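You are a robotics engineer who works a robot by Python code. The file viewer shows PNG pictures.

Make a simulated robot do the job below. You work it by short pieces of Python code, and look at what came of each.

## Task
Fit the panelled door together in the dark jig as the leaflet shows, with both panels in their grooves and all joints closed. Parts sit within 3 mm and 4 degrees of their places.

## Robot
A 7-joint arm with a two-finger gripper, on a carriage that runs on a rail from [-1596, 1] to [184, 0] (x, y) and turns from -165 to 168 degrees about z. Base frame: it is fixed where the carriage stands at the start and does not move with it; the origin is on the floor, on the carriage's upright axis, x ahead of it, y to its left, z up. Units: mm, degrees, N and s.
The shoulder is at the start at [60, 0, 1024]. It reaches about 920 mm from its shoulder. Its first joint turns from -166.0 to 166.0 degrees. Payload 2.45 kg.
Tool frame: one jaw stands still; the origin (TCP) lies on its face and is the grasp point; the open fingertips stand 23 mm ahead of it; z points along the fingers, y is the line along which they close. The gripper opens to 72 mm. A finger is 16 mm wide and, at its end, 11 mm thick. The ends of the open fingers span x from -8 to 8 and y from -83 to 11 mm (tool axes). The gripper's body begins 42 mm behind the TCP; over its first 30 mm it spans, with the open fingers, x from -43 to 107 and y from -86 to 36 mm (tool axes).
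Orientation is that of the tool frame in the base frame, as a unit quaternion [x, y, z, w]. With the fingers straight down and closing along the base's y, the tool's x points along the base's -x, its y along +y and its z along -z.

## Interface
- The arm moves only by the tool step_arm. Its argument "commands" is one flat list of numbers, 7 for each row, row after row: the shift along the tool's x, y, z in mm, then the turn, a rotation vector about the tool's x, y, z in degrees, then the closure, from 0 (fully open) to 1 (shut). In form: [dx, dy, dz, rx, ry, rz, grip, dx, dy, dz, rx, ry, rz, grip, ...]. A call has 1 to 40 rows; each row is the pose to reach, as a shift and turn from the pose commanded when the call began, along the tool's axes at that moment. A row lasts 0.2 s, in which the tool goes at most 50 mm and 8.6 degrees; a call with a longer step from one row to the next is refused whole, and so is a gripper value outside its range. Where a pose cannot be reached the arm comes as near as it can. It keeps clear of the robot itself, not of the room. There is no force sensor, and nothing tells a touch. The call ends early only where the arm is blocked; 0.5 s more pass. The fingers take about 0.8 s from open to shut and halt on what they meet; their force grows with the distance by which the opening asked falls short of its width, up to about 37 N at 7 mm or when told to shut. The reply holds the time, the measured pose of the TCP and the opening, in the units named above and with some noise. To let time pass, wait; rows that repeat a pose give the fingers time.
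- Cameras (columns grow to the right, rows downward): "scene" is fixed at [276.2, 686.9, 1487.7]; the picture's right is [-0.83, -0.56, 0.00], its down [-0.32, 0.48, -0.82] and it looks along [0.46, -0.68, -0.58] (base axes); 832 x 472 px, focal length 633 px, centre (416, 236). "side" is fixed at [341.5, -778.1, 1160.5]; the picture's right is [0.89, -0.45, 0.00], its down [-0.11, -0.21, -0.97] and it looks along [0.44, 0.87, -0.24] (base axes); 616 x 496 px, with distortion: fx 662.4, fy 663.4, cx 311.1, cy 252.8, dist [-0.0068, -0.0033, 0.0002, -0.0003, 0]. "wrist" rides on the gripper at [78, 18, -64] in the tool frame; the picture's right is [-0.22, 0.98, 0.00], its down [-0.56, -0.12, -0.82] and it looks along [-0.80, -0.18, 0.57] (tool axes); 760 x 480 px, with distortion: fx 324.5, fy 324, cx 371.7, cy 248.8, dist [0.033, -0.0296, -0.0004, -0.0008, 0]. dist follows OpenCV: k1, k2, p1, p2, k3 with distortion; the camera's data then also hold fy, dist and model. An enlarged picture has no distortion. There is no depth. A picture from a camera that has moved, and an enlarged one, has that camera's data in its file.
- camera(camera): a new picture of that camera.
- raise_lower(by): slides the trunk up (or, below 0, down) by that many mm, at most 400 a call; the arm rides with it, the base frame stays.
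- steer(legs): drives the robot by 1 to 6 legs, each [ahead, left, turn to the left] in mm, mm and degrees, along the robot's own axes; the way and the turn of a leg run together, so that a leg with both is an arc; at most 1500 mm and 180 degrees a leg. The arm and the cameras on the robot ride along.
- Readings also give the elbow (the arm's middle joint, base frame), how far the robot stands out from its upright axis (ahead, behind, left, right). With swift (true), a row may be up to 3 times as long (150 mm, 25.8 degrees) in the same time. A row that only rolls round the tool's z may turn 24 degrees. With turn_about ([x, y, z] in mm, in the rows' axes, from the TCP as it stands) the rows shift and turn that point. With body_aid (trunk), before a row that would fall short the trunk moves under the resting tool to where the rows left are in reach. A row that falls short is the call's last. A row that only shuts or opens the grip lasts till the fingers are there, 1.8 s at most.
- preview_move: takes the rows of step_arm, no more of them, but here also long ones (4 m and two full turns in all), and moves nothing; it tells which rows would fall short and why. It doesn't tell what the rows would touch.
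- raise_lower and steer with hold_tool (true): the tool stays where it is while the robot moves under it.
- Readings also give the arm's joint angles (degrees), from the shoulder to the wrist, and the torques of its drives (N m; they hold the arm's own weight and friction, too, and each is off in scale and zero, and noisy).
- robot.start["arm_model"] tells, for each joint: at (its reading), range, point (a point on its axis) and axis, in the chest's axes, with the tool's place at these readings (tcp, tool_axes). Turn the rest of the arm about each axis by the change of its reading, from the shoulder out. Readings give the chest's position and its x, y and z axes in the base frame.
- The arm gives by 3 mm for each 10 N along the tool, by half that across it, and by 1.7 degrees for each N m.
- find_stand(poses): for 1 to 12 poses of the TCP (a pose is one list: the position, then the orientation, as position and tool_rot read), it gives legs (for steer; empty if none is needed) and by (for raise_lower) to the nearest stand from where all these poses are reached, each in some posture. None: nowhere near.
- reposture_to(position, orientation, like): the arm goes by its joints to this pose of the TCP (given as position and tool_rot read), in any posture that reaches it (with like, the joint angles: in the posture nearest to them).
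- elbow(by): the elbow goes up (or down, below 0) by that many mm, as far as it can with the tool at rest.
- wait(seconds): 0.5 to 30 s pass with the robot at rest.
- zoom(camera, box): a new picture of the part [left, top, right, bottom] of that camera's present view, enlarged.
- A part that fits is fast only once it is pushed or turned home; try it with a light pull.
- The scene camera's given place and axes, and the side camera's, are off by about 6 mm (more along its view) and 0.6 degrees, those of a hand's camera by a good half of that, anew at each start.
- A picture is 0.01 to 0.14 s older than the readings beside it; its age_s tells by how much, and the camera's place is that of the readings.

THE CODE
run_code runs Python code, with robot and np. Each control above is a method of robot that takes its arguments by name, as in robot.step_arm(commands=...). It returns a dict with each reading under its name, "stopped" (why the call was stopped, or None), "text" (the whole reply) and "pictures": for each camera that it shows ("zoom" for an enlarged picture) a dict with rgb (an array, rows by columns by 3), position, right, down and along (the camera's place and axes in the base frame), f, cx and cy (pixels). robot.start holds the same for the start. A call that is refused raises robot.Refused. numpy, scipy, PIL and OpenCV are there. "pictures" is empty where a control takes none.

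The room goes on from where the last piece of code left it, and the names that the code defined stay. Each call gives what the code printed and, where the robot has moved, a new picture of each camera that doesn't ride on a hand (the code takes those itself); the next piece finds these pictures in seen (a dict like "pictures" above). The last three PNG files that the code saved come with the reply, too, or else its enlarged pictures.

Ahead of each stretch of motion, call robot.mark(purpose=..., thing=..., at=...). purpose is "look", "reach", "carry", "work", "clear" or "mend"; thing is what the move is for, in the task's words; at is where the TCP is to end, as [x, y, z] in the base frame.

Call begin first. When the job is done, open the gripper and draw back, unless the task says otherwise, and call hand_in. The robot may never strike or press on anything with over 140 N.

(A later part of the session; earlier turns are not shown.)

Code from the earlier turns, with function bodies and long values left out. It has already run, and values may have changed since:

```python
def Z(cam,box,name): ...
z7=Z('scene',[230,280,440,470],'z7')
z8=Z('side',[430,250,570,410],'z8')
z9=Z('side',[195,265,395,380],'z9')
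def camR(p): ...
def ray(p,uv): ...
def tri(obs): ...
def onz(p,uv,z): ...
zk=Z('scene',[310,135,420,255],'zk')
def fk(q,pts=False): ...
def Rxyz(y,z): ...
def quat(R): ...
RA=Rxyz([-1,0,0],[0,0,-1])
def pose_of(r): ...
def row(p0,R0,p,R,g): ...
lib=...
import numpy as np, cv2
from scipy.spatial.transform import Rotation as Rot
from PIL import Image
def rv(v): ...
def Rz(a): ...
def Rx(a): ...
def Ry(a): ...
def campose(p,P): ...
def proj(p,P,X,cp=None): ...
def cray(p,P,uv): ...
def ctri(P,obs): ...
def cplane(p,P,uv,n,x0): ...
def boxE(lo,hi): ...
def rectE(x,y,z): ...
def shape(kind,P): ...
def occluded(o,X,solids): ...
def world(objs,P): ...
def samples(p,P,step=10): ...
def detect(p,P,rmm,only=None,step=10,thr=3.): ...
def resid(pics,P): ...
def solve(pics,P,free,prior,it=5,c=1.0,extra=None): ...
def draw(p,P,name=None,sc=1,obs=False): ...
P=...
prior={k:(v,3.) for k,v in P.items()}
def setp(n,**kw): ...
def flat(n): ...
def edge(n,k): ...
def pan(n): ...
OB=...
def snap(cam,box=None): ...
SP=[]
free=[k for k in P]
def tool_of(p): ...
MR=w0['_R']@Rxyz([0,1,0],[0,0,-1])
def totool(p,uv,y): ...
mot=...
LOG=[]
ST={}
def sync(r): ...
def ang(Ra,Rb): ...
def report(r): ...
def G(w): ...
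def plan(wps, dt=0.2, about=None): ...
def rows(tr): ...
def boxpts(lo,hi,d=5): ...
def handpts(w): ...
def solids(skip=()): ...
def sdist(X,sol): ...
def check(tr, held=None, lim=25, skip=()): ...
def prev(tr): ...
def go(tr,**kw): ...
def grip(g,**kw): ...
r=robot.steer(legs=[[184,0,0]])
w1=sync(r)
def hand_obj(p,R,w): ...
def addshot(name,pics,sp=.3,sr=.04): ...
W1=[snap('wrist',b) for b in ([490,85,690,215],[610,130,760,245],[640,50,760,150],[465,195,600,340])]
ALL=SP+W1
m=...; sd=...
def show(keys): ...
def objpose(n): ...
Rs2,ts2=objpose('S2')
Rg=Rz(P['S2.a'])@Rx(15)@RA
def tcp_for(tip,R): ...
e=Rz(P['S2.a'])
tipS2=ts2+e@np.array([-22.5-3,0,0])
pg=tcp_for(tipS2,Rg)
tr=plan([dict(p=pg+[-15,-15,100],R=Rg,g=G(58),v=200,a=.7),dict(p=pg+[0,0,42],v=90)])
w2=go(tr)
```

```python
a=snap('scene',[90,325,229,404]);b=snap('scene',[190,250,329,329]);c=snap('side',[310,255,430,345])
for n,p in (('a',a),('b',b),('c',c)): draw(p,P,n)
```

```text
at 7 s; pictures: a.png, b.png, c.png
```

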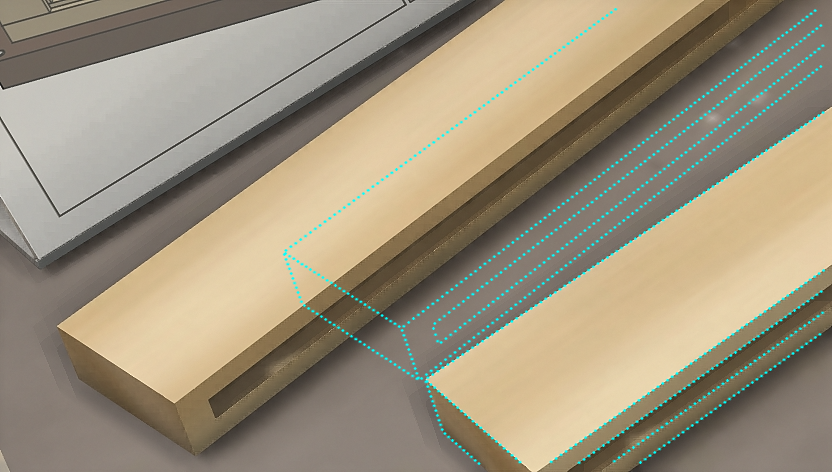

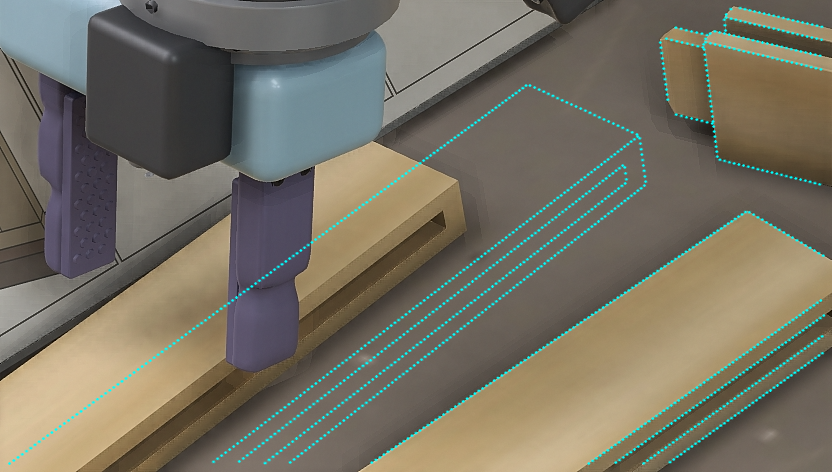

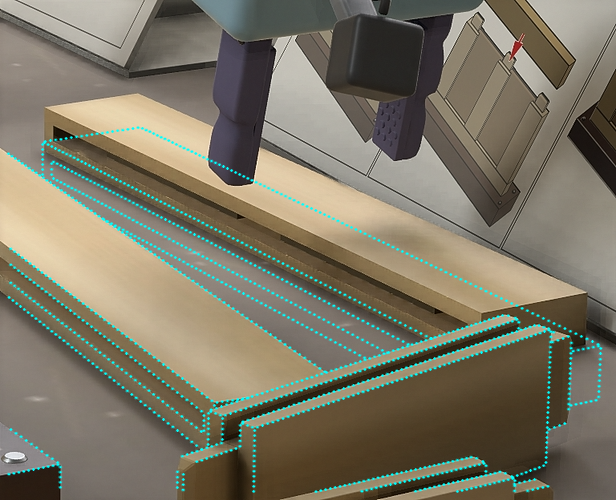

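```python
zt=P['zt']+P['T']
c1=[cplane(a,P,uv,[0,0,1],[0,0,zt]) for uv in ((58,327),(174,403))];c2=[cplane(b,P,uv,[0,0,1],[0,0,zt]) for uv in ((378,141),(459,181))]
print(c1,c2)
cc=(sum(c1)+sum(c2))/4;d=(sum(c1)-sum(c2));setp('S2b',x=cc[0],y=cc[1],a=np.degrees(np.arctan2(-d[0],d[1])));free+=['S2b.x','S2b.y','S2b.a']
OB['S2']=flat('S2b')
def hand_now():
    p,R=ST['p'].copy(),ST['R'].copy();return ('hand',lambda P:(R,p))
def shots(L):
    out=[]
    P['_w']=ST['w']
    for cam,bx in L:
        p=snap(cam,bx);p['objs']['H']=hand_now();out.append(p)
    return out
for p in (a,b,c): p['objs']=dict(OB);p['objs']['H']=hand_now()
P['_w']=ST['w']
W2=shots([('wrist',bx) for bx in ([150,0,400,160],[400,0,660,160],[400,150,540,260],[620,100,760,250],[240,170,380,290])])
addshot('sh2',W2,.4,.05)
N2=[a,b,c]+W2;ALL=ALL+N2
for rmm in (3,1.5,.7,.5):
    for p in N2: detect(p,P,rmm)
    sd,m=solve(ALL,P,free,prior,it=4)
print(m);show([k for k in free if k.split('.')[0] in('zt','J','S1','S2b','P2','wrist','scene','side','sh0','sh1','sh2','SL','jL')])
def padE(w): return np.array(boxE([-8,0,-30],[8,3.5,23])+boxE([-8,-w-3.5,-30],[8,-w,23]),float)
def drawpad(p,name,im=None):
    im=draw(p,P) if im is None else im
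    for A,B in padE(ST['w'])@ST['R'].T+ST['p']:
        u,_=proj(p,P,A+np.outer(np.linspace(0,1,20),B-A))
        for q in u: cv2.circle(im,(int((q[0]-.5)*16),int((q[1]-.5)*16)),12,(255,255,0),-1,cv2.LINE_AA,4)
    Image.fromarray(im).save(name+'.png')
drawpad(b,'b');drawpad(c,'c');drawpad(snap('wrist',[130,140,450,360]),'a')
```

```text
[array([1008.84,  424.1 ,  787.69]), array([964.58, 422.48, 787.69])] [array([1008.18,  122.83,  787.69]), array([974.74, 122.56, 787.69])]
0.16193992007274238
{'zt': (769.23, 2.03), 'jL': (339.69, 0.25), 'SL': (300.07, 0.22), 'scene.0': (5.16, 0.93), 'scene.1': (-1.45, 1.88), 'scene.2': (-2.4, 1.03), 'scene.3': (0.01, 0.01), 'scene.4': (0.08, 0.07), 'scene.5': (0.15, 0.05), 'side.0': (-1.44, 1.47), 'side.1': (1.07, 1.93), 'side.2': (-0.21, 1.12), 'side.3': (-0.17, 0.01), 'side.4': (0.15, 0.08), 'side.5': (-0.04, 0.02), 'wrist.0': (1.08, 0.51), 'wrist.1': (-0.01, 1.85), 'wrist.2': (0.31, 1.13), 'wrist.3': (-0.08, 0.03), 'wrist.4': (0.11, 0.08), 'wrist.5': (-0.37, 0.05), 'J.x': (735.95, 0.46), 'J.y': (199.51, 0.61), 'J.a': (-0.13, 0.09), 'S1.x': (885.88, 0.52), 'S1.y': (235.79, 0.79), 'S1.a': (-4.91, 0.09), 'P2.x': (988.3, 0.71), 'P2.y': (-126.08, 0.97), 'P2.z': (848.66, 2.51), 'P2.a': (-0.18, 0.1), 'P2.b': (2.07, 0.06), 'P2.c': (-0.05, 0.05), 'sh1.0': (-0.11, 0.25), 'sh1.1': (0.54, 0.22), 'sh1.2': (0.09, 0.22), 'sh1.3': (-0.01, 0.03), 'sh1.4': (0.03, 0.03), 'sh1.5': (0.03, 0.03), 'sh0.0': (0.12, 0.25), 'sh0.1': (-0.39, 0.21), 'sh0.2': (-0.15, 0.23), 'sh0.3': (-0.04, 0.03), 'sh0.4': (-0.05, 0.03), 'sh0.5': (0.02, 0.03), 'S2b.x': (989.37, 0.58), 'S2b.y': (272.78, 0.92), 'S2b.a': (0.63, 0.09), 'sh2.0': (0.02, 0.4), 'sh2.1': (-0.26, 0.3), 'sh2.2': (0.11, 0.38), 'sh2.3': (0.08, 0.04), 'sh2.4': (0.04, 0.04), 'sh2.5': (-0.08, 0.03)}
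at 7 s; pictures: b.png, c.png, a.png
```

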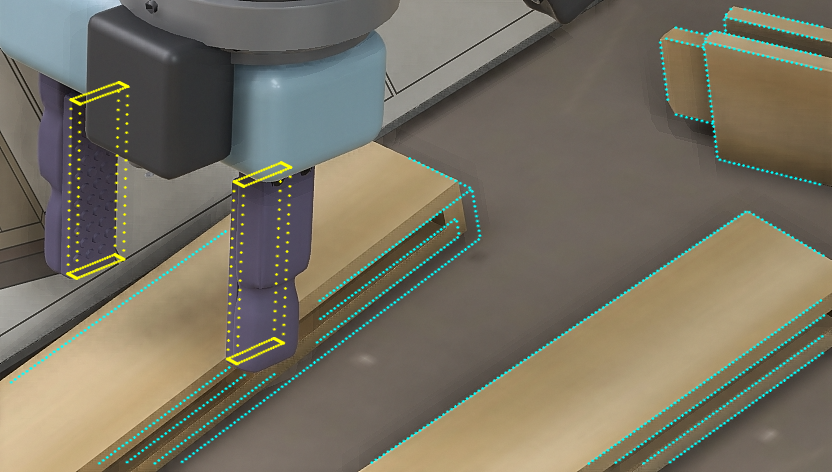

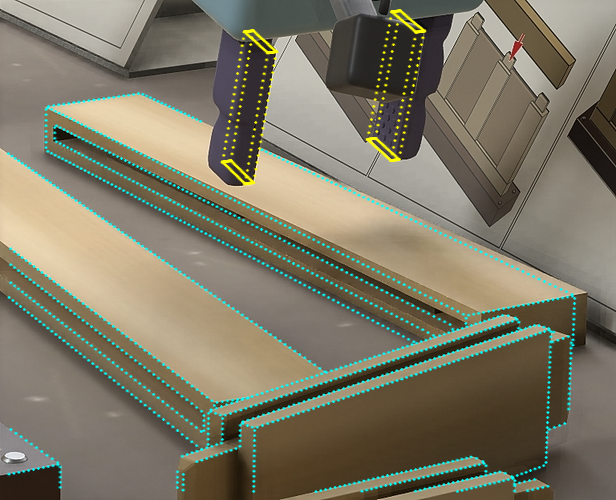

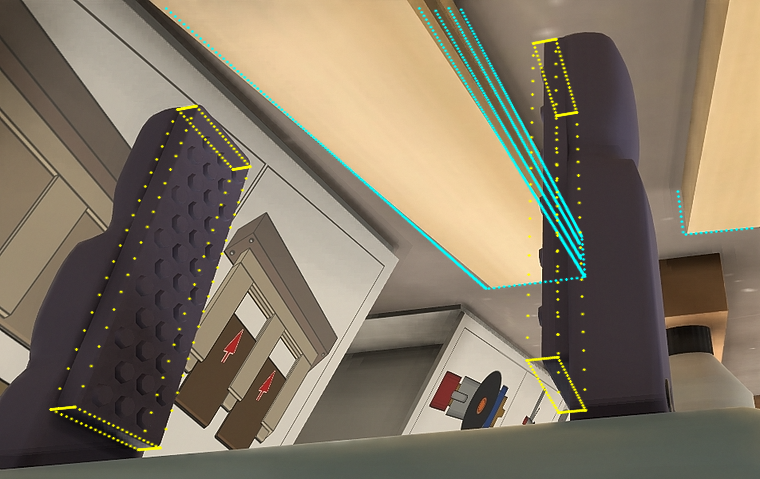

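```python
setp('S2b',x=992.2,y=273.3,a=1.94)
for rmm in (1.5,.8,.5,.5):
    for p in N2: detect(p,P,rmm)
    sd,m=solve(ALL,P,free,prior,it=4)
print(m);show([k for k in free if k.split('.')[0] in('zt','J','S1','S2b','P2','wrist','scene','side','sh0','sh1','sh2','SL','jL')])
drawpad(b,'b');drawpad(c,'c');drawpad(W2[0],'a')
```

```text
0.1459516075261079
{'zt': (769.01, 2.03), 'jL': (339.63, 0.25), 'SL': (300.01, 0.22), 'scene.0': (3.54, 0.93), 'scene.1': (-2.47, 1.88), 'scene.2': (-0.5, 1.03), 'scene.3': (0.02, 0.01), 'scene.4': (0.03, 0.07), 'scene.5': (0.12, 0.05), 'side.0': (-0.23, 1.47), 'side.1': (1.5, 1.93), 'side.2': (-0.24, 1.12), 'side.3': (-0.17, 0.01), 'side.4': (0.1, 0.08), 'side.5': (-0.05, 0.02), 'wrist.0': (0.47, 0.51), 'wrist.1': (0.71, 1.85), 'wrist.2': (1.89, 1.13), 'wrist.3': (-0.14, 0.03), 'wrist.4': (0.12, 0.08), 'wrist.5': (-0.37, 0.05), 'J.x': (737.81, 0.46), 'J.y': (198.23, 0.61), 'J.a': (-0.19, 0.09), 'S1.x': (887.72, 0.52), 'S1.y': (234.37, 0.79), 'S1.a': (-4.97, 0.09), 'P2.x': (989.75, 0.71), 'P2.y': (-127.54, 0.98), 'P2.z': (848.4, 2.51), 'P2.a': (-0.24, 0.1), 'P2.b': (2.07, 0.06), 'P2.c': (-0.05, 0.05), 'sh1.0': (-0.2, 0.25), 'sh1.1': (0.58, 0.22), 'sh1.2': (0.08, 0.22), 'sh1.3': (0.03, 0.03), 'sh1.4': (0.05, 0.03), 'sh1.5': (-0.0, 0.03), 'sh0.0': (0.17, 0.25), 'sh0.1': (-0.33, 0.21), 'sh0.2': (-0.19, 0.23), 'sh0.3': (0.01, 0.03), 'sh0.4': (-0.02, 0.03), 'sh0.5': (-0.01, 0.03), 'S2b.x': (993.66, 0.58), 'S2b.y': (271.3, 0.93), 'S2b.a': (1.92, 0.09), 'sh2.0': (0.06, 0.4), 'sh2.1': (-0.43, 0.3), 'sh2.2': (0.24, 0.38), 'sh2.3': (-0.07, 0.04), 'sh2.4': (-0.03, 0.04), 'sh2.5': (0.01, 0.03)}
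at 7 s; pictures: b.png, c.png, a.png
```

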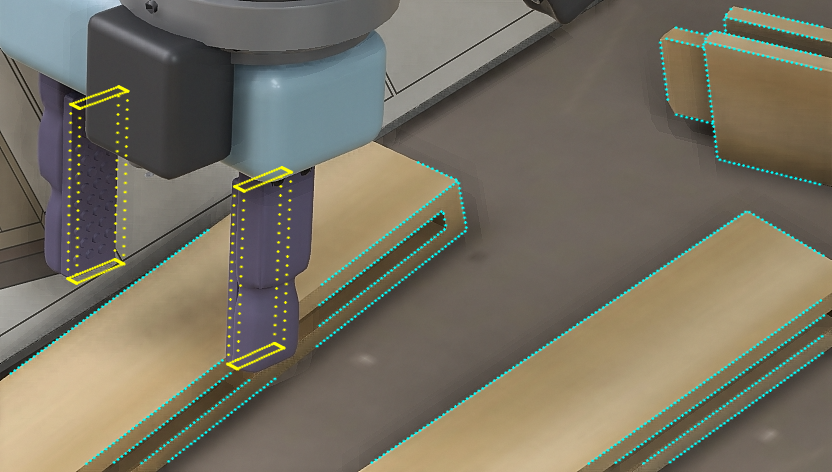

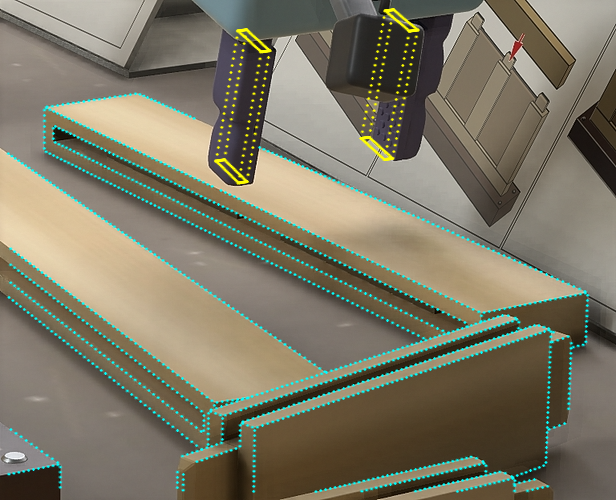

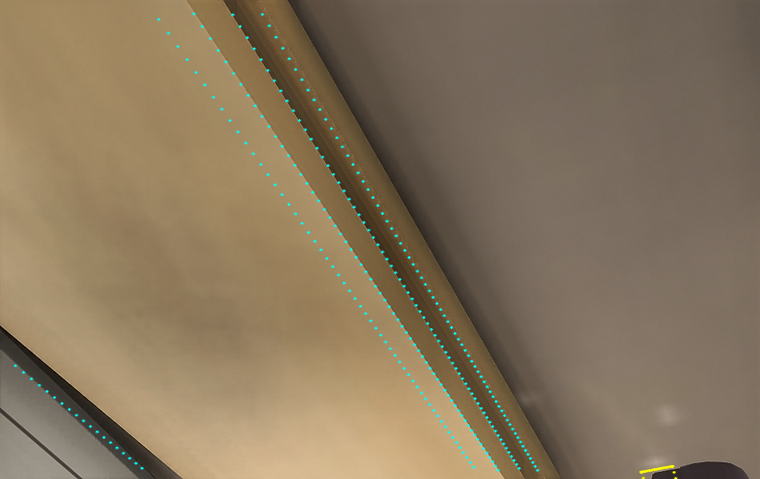

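```python
def lineres(p,uv,name,A,B,sg=.2):
    ob=p['objs'][name]
    def f(Q):
        R,t=ob[1](Q);a_=R@np.array(A(Q))+t;b_=R@np.array(B(Q))+t;o,d=cray(p,Q,uv);n=np.cross(d,b_-a_);n/=np.linalg.norm(n);return (a_-o)@n/sg
    return f
def sl(x,z): return (lambda Q:[x*Q['T']/2,-100,z*Q['W']/2]),(lambda Q:[x*Q['T']/2,100,z*Q['W']/2])
w2['objs']=dict(OB)
LR=[lineres(W2[0],(186,0),'S2',*sl(1,1)),lineres(W2[0],(504,478),'S2',*sl(1,1)),lineres(W2[0],(289,0),'S2',*sl(-1,1)),lineres(W2[0],(562,478),'S2',*sl(-1,1)),lineres(W2[0],(0,325),'S2',*sl(1,-1)),lineres(W2[0],(182,478),'S2',*sl(1,-1))]
for p in W2: p['obs']={}
sd,m=solve(ALL,P,free,prior,it=5,extra=lambda Q:[f(Q) for f in LR]);print([round(f(P),1) for f in LR])
for rmm in (1.,.6,.5):
    for p in N2: detect(p,P,rmm)
    sd,m=solve(ALL,P,free,prior,it=4)
print(m,[round(f(P),1) for f in LR]);show([k for k in free if k.split('.')[0] in('zt','J','S1','S2b','P2','wrist','scene','side','sh0','sh1','sh2','SL','jL')])
drawpad(b,'b');drawpad(c,'c');drawpad(w2,'a')
```

```text
[np.float64(-0.1), np.float64(-0.8), np.float64(0.8), np.float64(0.0), np.float64(0.3), np.float64(-0.1)]
0.13859100504815655 [np.float64(-0.1), np.float64(0.0), np.float64(1.1), np.float64(1.3), np.float64(0.2), np.float64(0.2)]
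{'zt': (768.68, 2.03), 'jL': (339.8, 0.25), 'SL': (300.16, 0.22), 'scene.0': (6.44, 0.93), 'scene.1': (-1.54, 1.88), 'scene.2': (-1.84, 1.03), 'scene.3': (0.02, 0.01), 'scene.4': (0.12, 0.07), 'scene.5': (0.19, 0.05), 'side.0': (0.12, 1.46), 'side.1': (1.88, 1.93), 'side.2': (-1.15, 1.12), 'side.3': (-0.17, 0.01), 'side.4': (0.22, 0.08), 'side.5': (-0.02, 0.02), 'wrist.0': (-0.56, 0.51), 'wrist.1': (0.23, 1.85), 'wrist.2': (0.93, 1.13), 'wrist.3': (-0.16, 0.03), 'wrist.4': (0.0, 0.08), 'wrist.5': (-0.3, 0.05), 'J.x': (735.65, 0.46), 'J.y': (198.62, 0.6), 'J.a': (-0.06, 0.09), 'S1.x': (885.55, 0.52), 'S1.y': (235.1, 0.78), 'S1.a': (-4.85, 0.09), 'P2.x': (988.43, 0.71), 'P2.y': (-126.78, 0.97), 'P2.z': (848.14, 2.51), 'P2.a': (-0.12, 0.1), 'P2.b': (2.08, 0.06), 'P2.c': (-0.05, 0.05), 'sh1.0': (0.03, 0.25), 'sh1.1': (0.39, 0.22), 'sh1.2': (0.2, 0.22), 'sh1.3': (0.03, 0.03), 'sh1.4': (0.05, 0.03), 'sh1.5': (-0.0, 0.03), 'sh0.0': (-0.0, 0.25), 'sh0.1': (-0.54, 0.21), 'sh0.2': (-0.13, 0.23), 'sh0.3': (0.02, 0.03), 'sh0.4': (-0.02, 0.03), 'sh0.5': (-0.01, 0.03), 'S2b.x': (991.42, 0.58), 'S2b.y': (272.29, 0.92), 'S2b.a': (2.05, 0.09), 'sh2.0': (-0.06, 0.4), 'sh2.1': (0.28, 0.3), 'sh2.2': (-0.11, 0.38), 'sh2.3': (-0.08, 0.04), 'sh2.4': (-0.06, 0.03), 'sh2.5': (0.01, 0.03)}
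at 7 s; pictures: b.png, c.png, a.png
```

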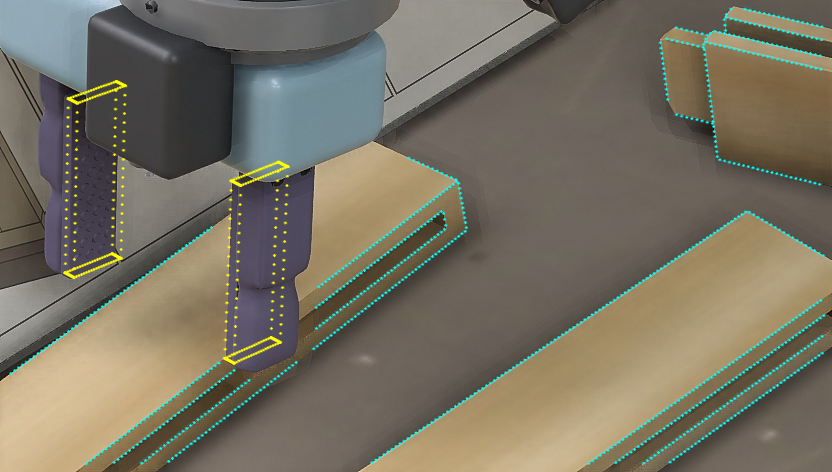

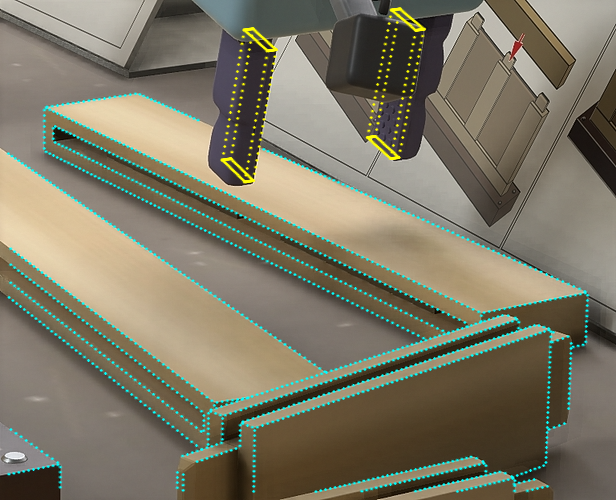

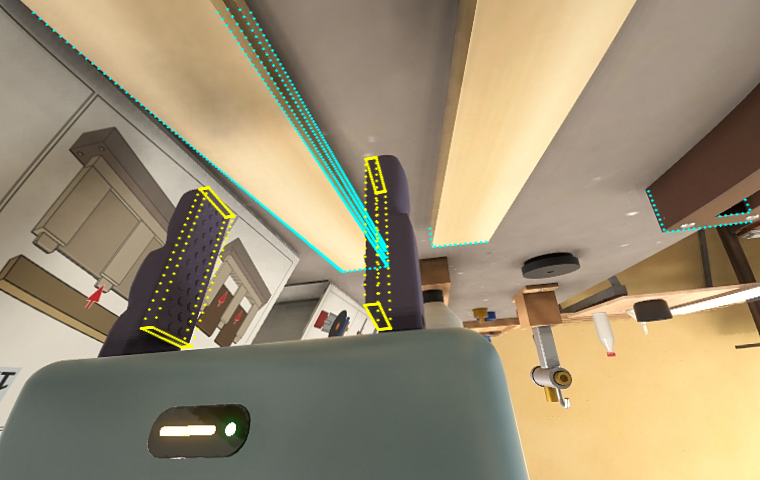

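```python
lib=lib.replace("""            if z.min()<15: continue
            L=np.linalg.norm(uv[1]-uv[0])
            if L<9: continue
            k=int(min(max(1,L/step),250));s=(np.arange(k)+.5)/k;X=A+np.outer(s,Bb-A)
""","""            if z.max()<25: continue
            s0=np.linspace(0,1,121);uu,zz=proj(p,P,A+np.outer(s0,Bb-A),cp)
            vis=(zz>25)&(uu[:,0]>-60)&(uu[:,0]<w+60)&(uu[:,1]>-60)&(uu[:,1]<h+60)
            dl=np.linalg.norm(np.diff(uu,axis=0),axis=1)*(vis[1:]&vis[:-1]);L=dl.sum()
            if L<9: continue
            k=int(min(max(1,L/step),250));s=np.interp((np.arange(k)+.5)/k*L,np.r_[0,np.cumsum(dl+1e-9)],s0);X=A+np.outer(s,Bb-A)
""")
open('vis.py','w').write(lib);exec(lib)
for rmm in (.8,.5):
    for p in N2: detect(p,P,rmm)
    sd,m=solve(ALL,P,free,prior,it=4)
show([k for k in free if k.split('.')[0] in('zt','J','S1','S2b','wrist','sh2')])
zk['cam']='scene';z8['cam']='side';z9['cam']='side'
f1=cplane(a,P,(41,267),[0,0,1],[0,0,P['zt']]);f2=cplane(zk,P,(166,429),[0,0,1],[0,0,P['zt']]);print(f1,f2)
sc0=dict(robot.start['pictures']['scene'],cam='scene');sd0=dict(robot.start['pictures']['side'],cam='side')
lt=ctri(P,[(sc0,(231,96)),(sd0,(561,172))]);print(lt)
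print('table edge',cplane(dict(z7,cam='scene'),P,(375,470),[0,0,1],[0,0,P['zt']]),cplane(dict(z7,cam='scene'),P,(826,0),[0,0,1],[0,0,P['zt']]))
la=np.degrees(np.arctan2(-(f1-f2)[0],(f1-f2)[1]));v=Rz(-la)@(lt[0]-f2);lean=np.degrees(np.arctan2(v[0],v[2]));print(la,lean,np.linalg.norm(v))
LEAF=(Rz(la)@Ry(lean),(f1+f2)/2+[-3,0,0],np.array([[[0,-212,0],[5,212,np.linalg.norm(v)]]]))
mot=mot.replace("S['leaflet']=(Rz(-4.5)@Ry(15),np.array([1038,197,P['zt']]),np.array([[[0,-215,0],[5,215,270]]]))","S['leaflet']=LEAF").replace("LOG=[]\nST={}\n","")
exec(mot)
Mp=np.array([78,17.5,-64.3])
Rs2,ts2=objpose('S2');e=Rz(P['S2b.a'])
Rg=e@Ry(-4)@Rx(18)@RA
tipS2=ts2+e@np.array([22.5+3.5-72,-22,0]);tipS2[2]=P['zt']+6
pg=tcp_for(tipS2,Rg);print(pg,np.linalg.norm(pg-Rg[:,2]*181.6-[240,0,1023]))
tr=plan([dict(p=pg+[0,0,28],R=Rg,g=0,v=50,T=.7,a=.3),dict(p=pg,v=45,a=.3)])
check(tr);prev(tr)
```

```text
{'zt': (768.86, 2.03), 'wrist.0': (-0.22, 0.5), 'wrist.1': (-0.21, 1.85), 'wrist.2': (-0.05, 1.12), 'wrist.3': (-0.13, 0.03), 'wrist.4': (-0.01, 0.08), 'wrist.5': (-0.32, 0.05), 'J.x': (734.86, 0.45), 'J.y': (199.18, 0.59), 'J.a': (-0.08, 0.09), 'S1.x': (884.75, 0.51), 'S1.y': (235.62, 0.77), 'S1.a': (-4.86, 0.09), 'S2b.x': (990.65, 0.57), 'S2b.y': (272.77, 0.9), 'S2b.a': (2.03, 0.09), 'sh2.0': (-0.08, 0.4), 'sh2.1': (0.36, 0.3), 'sh2.2': (-0.19, 0.38), 'sh2.3': (-0.01, 0.03), 'sh2.4': (-0.13, 0.03), 'sh2.5': (-0.02, 0.03)}
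[1048.75  407.11  768.86] [1017.17  -10.83  768.86]
(array([1164.08,  -22.07, 1034.73]), array([0.36, 0.36]))
table edge [655.55 345.5  768.86] [ 647.   -132.51  768.86]
-4.321050126436148 28.994170048817715 303.965290142096
[944.19 242.   796.68] 720.5233735785633
9 rows; clearances {('mov', 'S2'): (2.8, 8), ('mov', 'leaflet'): (8.7, 8), ('fix', 'S2'): (23.3, 6), ('fix', 'table'): (2.8, 8), ('fix', 'S1'): (22.7, 8), ('mov', 'table'): (8.6, 8), ('cam', 'S1'): (23.7, 8)}
preview: every row is in reach
at 7 s; pictures: scene, side
```

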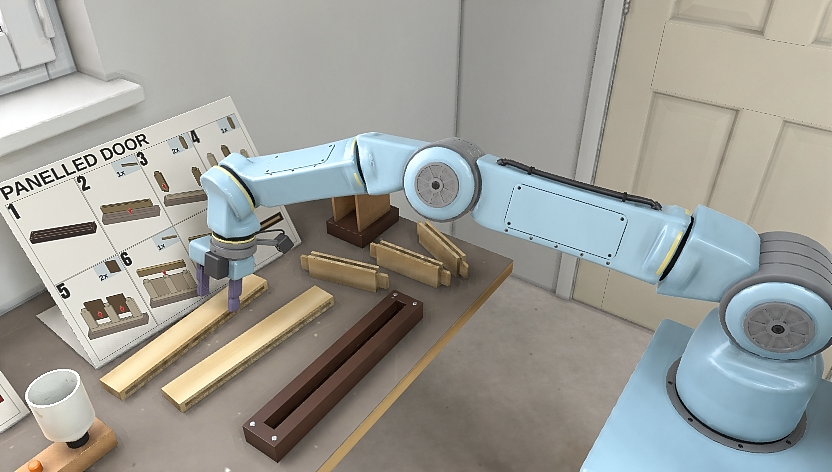

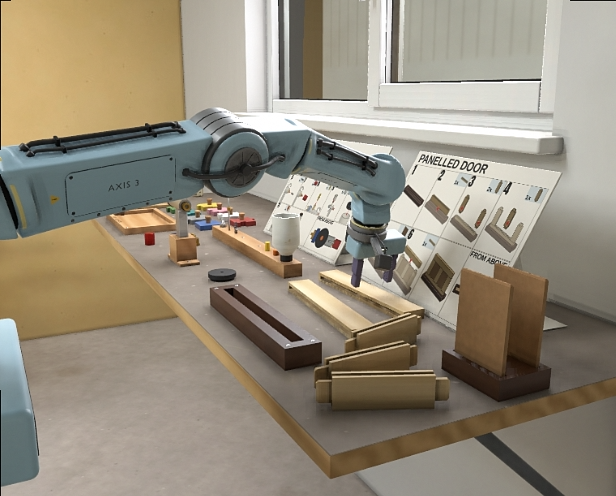

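```python
robot.mark(purpose='reach',thing='bottom stile',at=list(map(float,pg)))
w3=go(tr)
b,c,d=shots([('scene',[160,265,299,344]),('side',[325,255,428,338]),('wrist',[30,60,520,380])])
drawpad(b,'b');drawpad(c,'c');drawpad(d,'a')
```

```text
t 8.9 stopped None w 69.8 pos [945.96 240.93 795.45] read [944.3 241.  796.8] err [ 1.77 -1.06 -1.24] rot err [-0.23  0.12 -0.09]
  q [-9.3, 80.3, 22.4, 34.2, -25.1, 69.6, -97.2] tau [-3.45, -43.33, 2.48, -8.62, 0.16, 0.01, -0.06] elbow [639.3, 78.0, 1056.8] chest [180.7, 0.5, 1023.4]
at 9 s; pictures: scene, side, b.png, c.png, a.png
```

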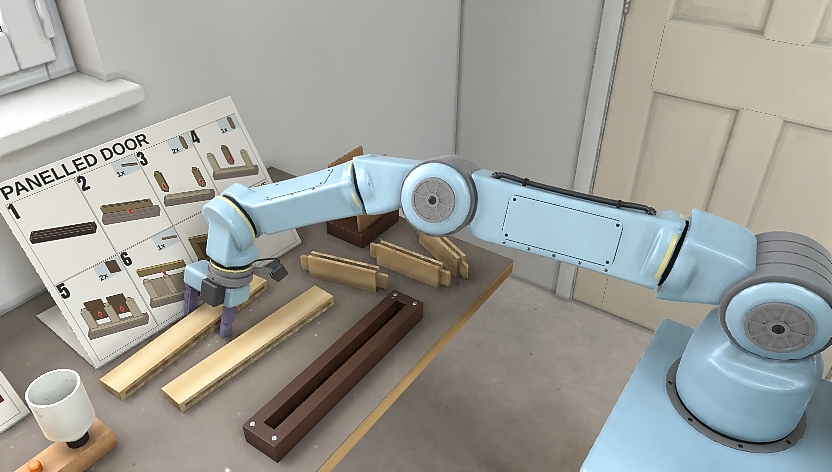

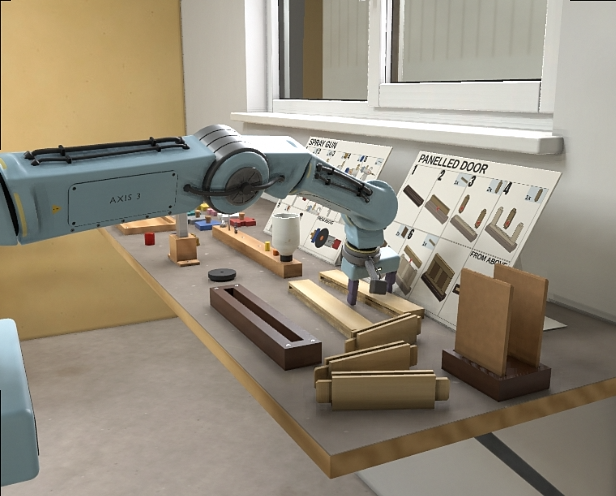

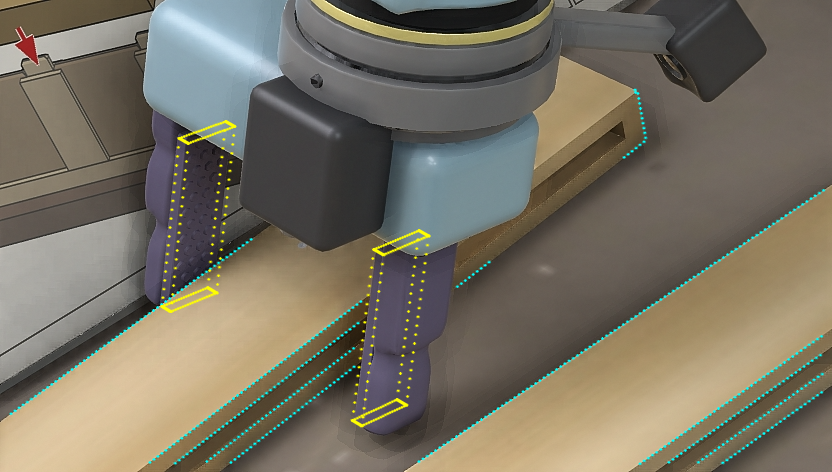

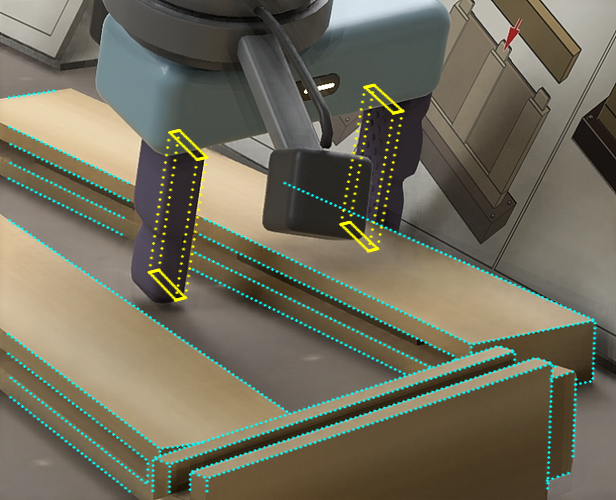

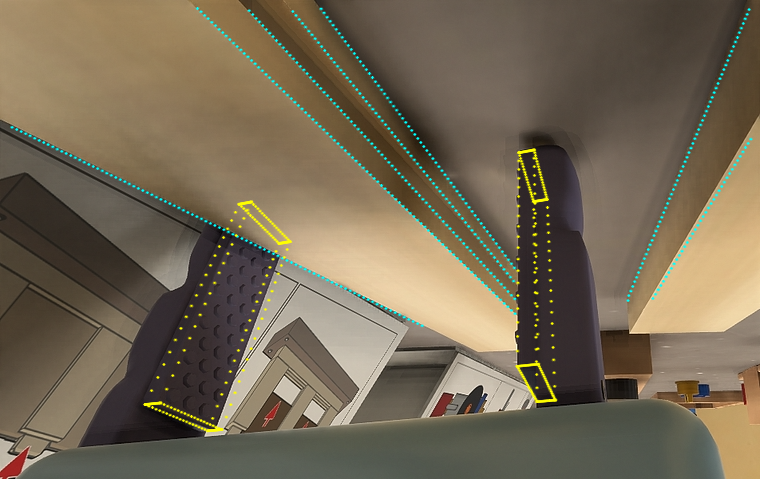

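```python
robot.mark(purpose='reach',thing='bottom stile',at=list(map(float,pg)))
tr=[(ST['cp'],ST['cR'],g) for g in (G(63),G(54),G(46),G(38),G(30),G(30))]
w4=go(tr)
b,c,d=shots([('scene',[100,270,300,400]),('side',[305,255,428,345]),('wrist',[30,0,620,380])])
P['S2c.x'],P['S2c.y'],P['S2c.a']=P['S2b.x']-22.5,P['S2b.y']-.8,P['S2b.a']
OB['S2']=flat('S2c')
for p in (b,c,d): p['objs']['S2']=OB['S2']
drawpad(b,'b');drawpad(c,'c');drawpad(d,'a')
```

```text
t 11.1 stopped None w 44.8 pos [945.46 240.62 796.53] read [944.9 242.  797.8] err [ 1.27 -1.37 -0.15] rot err [-0.05  0.15 -0.16]
  q [-9.3, 80.3, 22.4, 34.1, -25.1, 69.7, -97.1] tau [-1.69, -41.72, 2.34, -7.81, 0.09, 0.05, -0.07] elbow [639.3, 78.0, 1056.8] chest [180.7, 0.6, 1023.4]
at 11 s; pictures: scene, side, b.png, c.png, a.png
```

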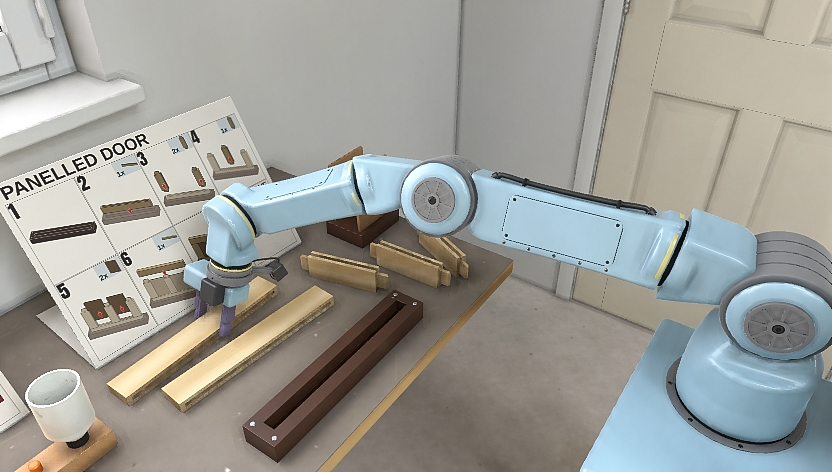

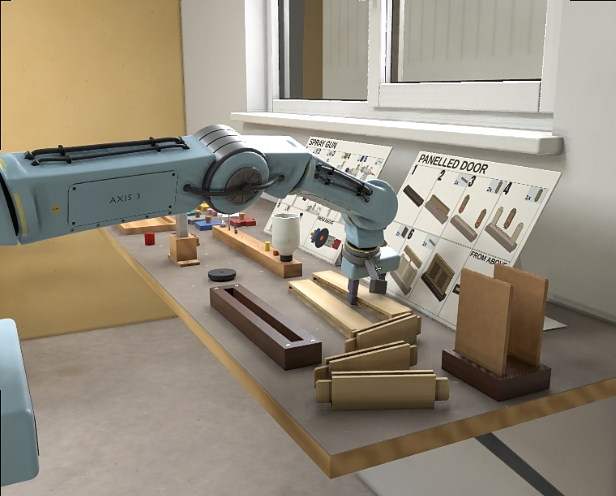

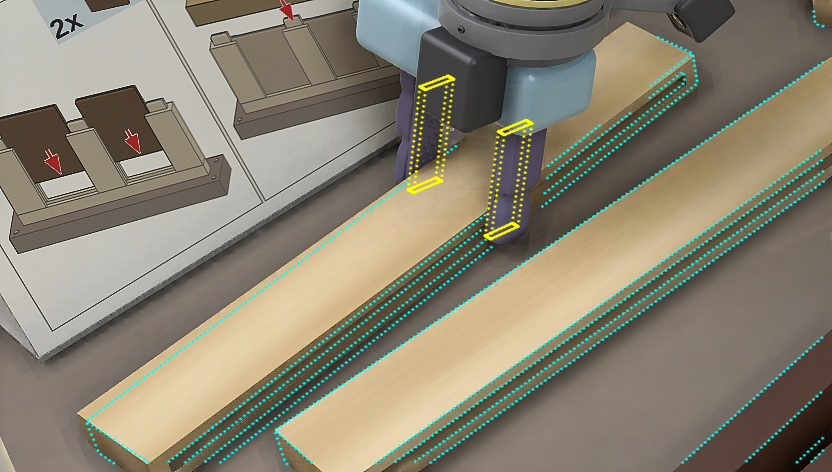

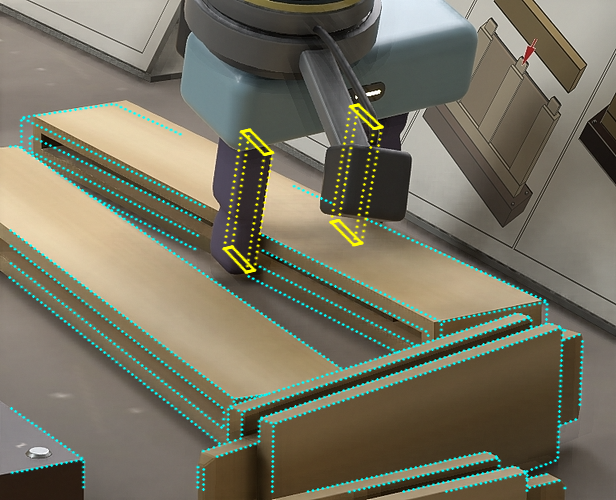

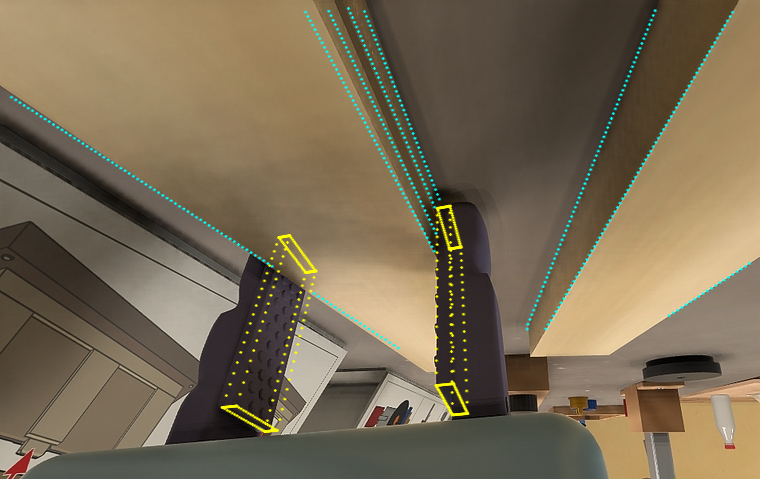

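```python
fit=r'''
NF=[0]
def score(pics,name):
    s=0;n=0
    for p in pics:
        if name in p.get('obs',{}):
            q=dict(p);q['obs']={name:p['obs'][name]};q['pts']=[];r=resid([q],P);w=1/p['obs'][name][4]**2
            sg0=p['obs'][name][4].min();s+=np.sum(np.exp(-.5*(r*p['obs'][name][4]/sg0/1.2)**2));n+=len(r)
    return s/max(n,1)
def fit6(name,kind,R0,t0,pics,sched=(3,1.5,.8,.5),sp=4.,sr=3.,pts=(),starts=((0,0,0,0,0,0),),shot=None,others=(),verbose=True):
    NF[0]+=1;k='f%d'%NF[0];keys=[k+'.%d'%i for i in range(6)];R0=R0.copy();t0=np.array(t0,float)
    ob=(kind,lambda P:(rv([P[keys[3]],P[keys[4]],P[keys[5]]])@R0,t0+np.array([P[keys[0]],P[keys[1]],P[keys[2]]])))
    pr=dict(prior);pr.update({q:(0,sp if i<3 else sr) for i,q in enumerate(keys)});fr=list(keys)
    if shot: fr+=[shot+'.%d'%i for i in range(6)]
    for p in pics: p['objs'][name]=ob;p['obs']={};p['pts']=[]
    best=None
    for st in starts:
        P.update(zip(keys,map(float,st)))
        if pts:
            for p,X,uv in pts: p['pts'].append(((lambda X:(lambda P:ob[1](P)[0]@np.array(X,float)+ob[1](P)[1]))(X),np.array(uv,float),1.5))
            solve(pics,P,keys,pr,it=5,c=1e3)
            for p in pics: p['pts']=[]
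        for rmm in sched:
            for p in pics: detect(p,P,rmm,only=(name,)+tuple(others))
            s,m=solve(pics,P,fr,pr,it=4)
        sc=score(pics,name)
        if best is None or sc>best[0]: best=(sc,[P[q] for q in fr],s,m)
    P.update(zip(fr,best[1]));OB[name]=ob;R,t=ob[1](P)
    if verbose: print(name,'score %.2f med %.2f'%(best[0],best[3]),'t',t,'shift',np.array([P[q] for q in keys]),'sd',np.array([best[2][q] for q in keys]))
    return R,t
def inhand(R,t): return ST['R'].T@R,ST['R'].T@(t-ST['p'])
def fromhand(H,p=None,R=None):
    p=ST['p'] if p is None else p;R=ST['R'] if R is None else R
    return R@H[0],p+R@H[1]
def toolfor(H,R,t):
    Rt=R@H[0].T;return np.array(t)-Rt@H[1],Rt
def fixed(name,kind,R,t):
    R=R.copy();t=np.array(t,float);OB[name]=(kind,lambda P:(R,t))
def box_at(cam,X,half=None):
    ref=sc0 if cam=='scene' else sd0 if cam=='side' else snap('wrist')
    u,_=proj(ref,P,np.atleast_2d(X));h,w=ref['rgb'].shape[:2];lo=u.min(0)-8;hi=u.max(0)+8;c=(lo+hi)/2
    s=max((hi-lo)[0]/w,(hi-lo)[1]/h,1/6. if half is None else half);s=min(s,1);hw=np.array([w,h])*s/2
    c=np.clip(c,hw,np.array([w,h])-hw);return [c[0]-hw[0],c[1]-hw[1],c[0]+hw[0],c[1]+hw[1]]
def look(*Xs,cams=('scene','side')): return shots([(c,box_at(c,X)) for X in Xs for c in cams])
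def sheet(pics,name,cols=2,ov=True):
    ims=[cv2.resize(draw(p,P) if ov else p['rgb'],(int(p['rgb'].shape[1]*480/p['rgb'].shape[0]),480),interpolation=cv2.INTER_AREA) for p in pics]
    rows_=[np.concatenate(ims[i:i+cols],1) for i in range(0,len(ims),cols)];W=max(r.shape[1] for r in rows_)
    Image.fromarray(np.concatenate([np.pad(r,((0,0),(0,W-r.shape[1]),(0,0))) for r in rows_],0)).save(name+'.png')
'''
open('fit.py','w').write(fit);exec(fit)
R,t=objpose('S2')
R,t=fit6('S2','stile',R,t+[1,0,1],[b,c],starts=((0,0,0,0,0,0),(1,0,.5,0,-4,-1.2),(0,0,0,0,-2,-1)))
print(ang(R,Ry(-90)));H=inhand(R,t);print(H)
sheet([b,c],'a')
Rj,tj=objpose('J')
tplace=tj+Rj@[-P['jW']/2-17+22.5,0,P['T']/2];pp,Rp=toolfor(H,Rj@Ry(-90),tplace);print(pp,Rp)
tr=plan([dict(p=ST['cp']+[-6,0,50],v=110,a=.4),dict(p=pp+[0,0,22],R=Rp,v=170,a=.6)])
check(tr,held=('S2','stile',H[0],H[1],45));prev(tr)
```

```text
S2 score 0.93 med 0.06 t [970.05 272.42 778.72] shift [ 0.89  0.45 -0.54  0.02 -1.12 -1.59] sd [0.06 0.05 0.05 0.02 0.12 0.03]
[ 0.   -1.12  0.44]
(array([[-0.31, -0.95, -0.04],
       [-0.05, -0.02,  1.  ],
       [-0.95,  0.31, -0.04]]), array([-23.46, -24.35,  28.09]))
[686.07 167.64 830.33] [[ 0.04 -1.    0.04]
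 [-0.95 -0.02  0.31]
 [-0.31 -0.05 -0.95]]
13 rows; clearances {('fix', 'S1'): (24.1, 0), ('fix', 'table'): (7.8, 0), ('mov', 'table'): (11.7, 0), ('held', 'S1'): (23.0, 1), ('held', 'table'): (5.1, 0), ('fix', 'J'): (23.1, 8), ('held', 'J'): (20.3, 8)}
preview: every row is in reach
at 11 s; pictures: scene, side, a.png
```

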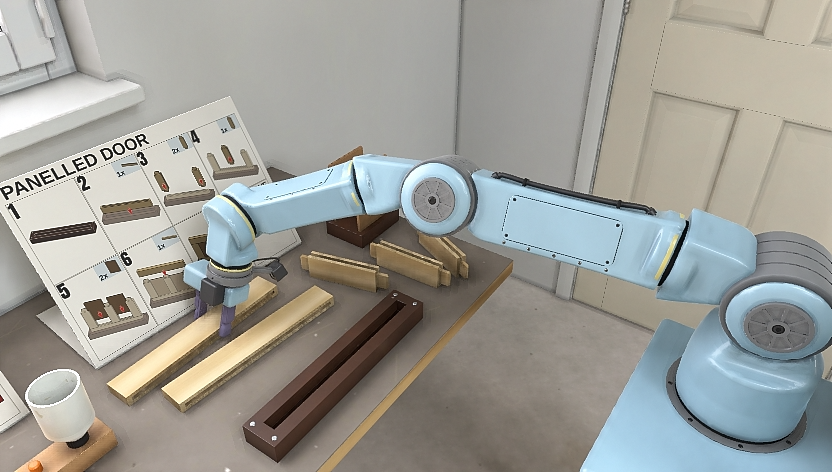

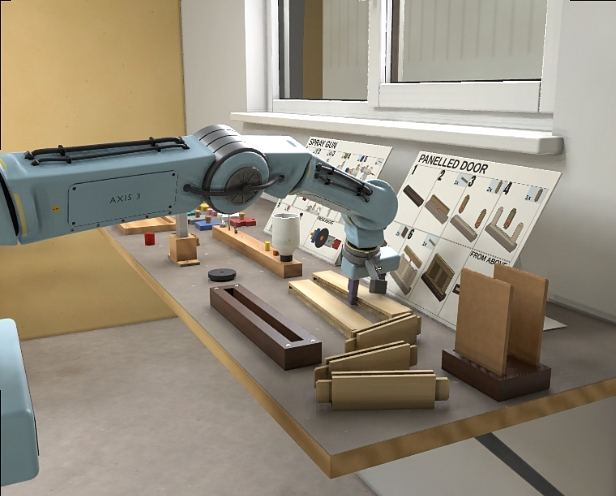

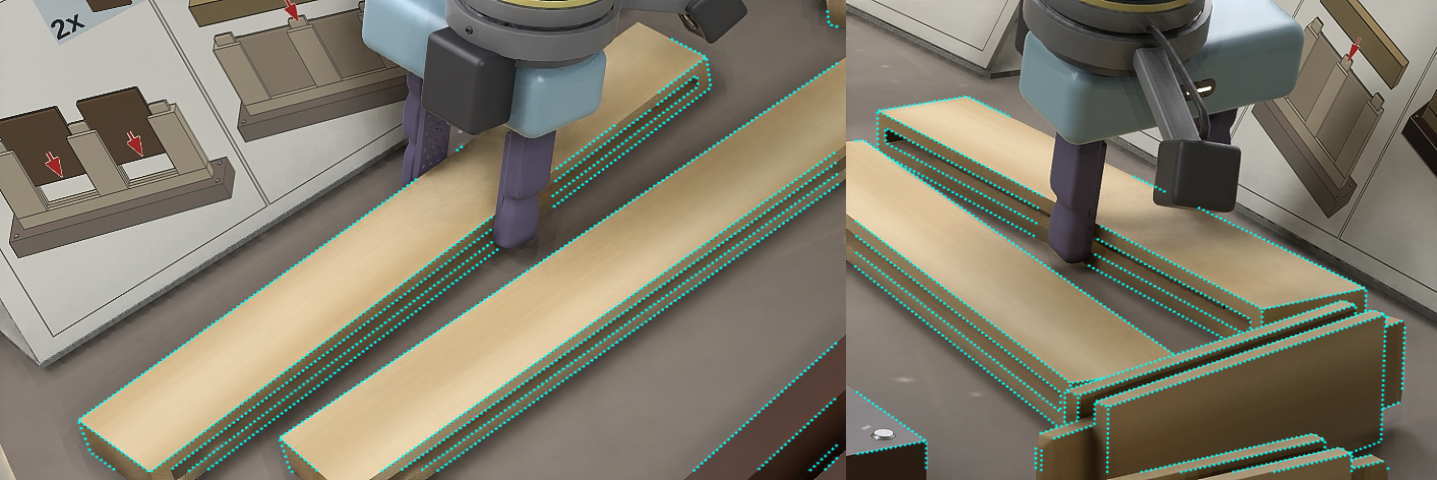

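```python
robot.mark(purpose='carry',thing='bottom stile',at=list(map(float,pp)))
go(tr)
R,t=fromhand(H);fixed('S2','stile',R,t)
L=look([t+R@[0,-150,0],t+R@[0,-60,0]],[t+R@[0,150,0],t+R@[0,60,0]])
R,t=fit6('S2','stile',R,t,L,sched=(5,3,1.5,.8,.5),starts=((0,0,0,0,0,0),(0,0,-1,-2,-3,1.5)))
print(ang(R,Ry(-90)));H=inhand(R,t);print(H)
sheet(L,'a')
```

```text
t 14.1 stopped None w 44.8 pos [687.39 167.1  851.5 ] read [686.5 166.3 852.2] err [ 1.32 -0.54 -0.83] rot err [-0.09  0.16 -0.04]
  q [6.6, 43.9, 28.0, 116.9, -12.0, 19.1, -76.6] tau [-2.44, -29.34, 3.69, -6.45, 0.04, -0.08, 0.01] elbow [545.3, -17.6, 1291.7] chest [180.7, 0.7, 1023.4]
S2 score 0.93 med 0.14 t [710.7  197.6  832.71] shift [-1.18 -1.02 -0.37  0.01  0.09  0.05] sd [0.03 0.04 0.03 0.02 0.08 0.01]
[-0.08  0.24 -0.08]
(array([[-0.31, -0.95, -0.04],
       [-0.05, -0.02,  1.  ],
       [-0.95,  0.31, -0.04]]), array([-22.42, -23.14,  28.09]))
at 14 s; pictures: scene, side, a.png
```

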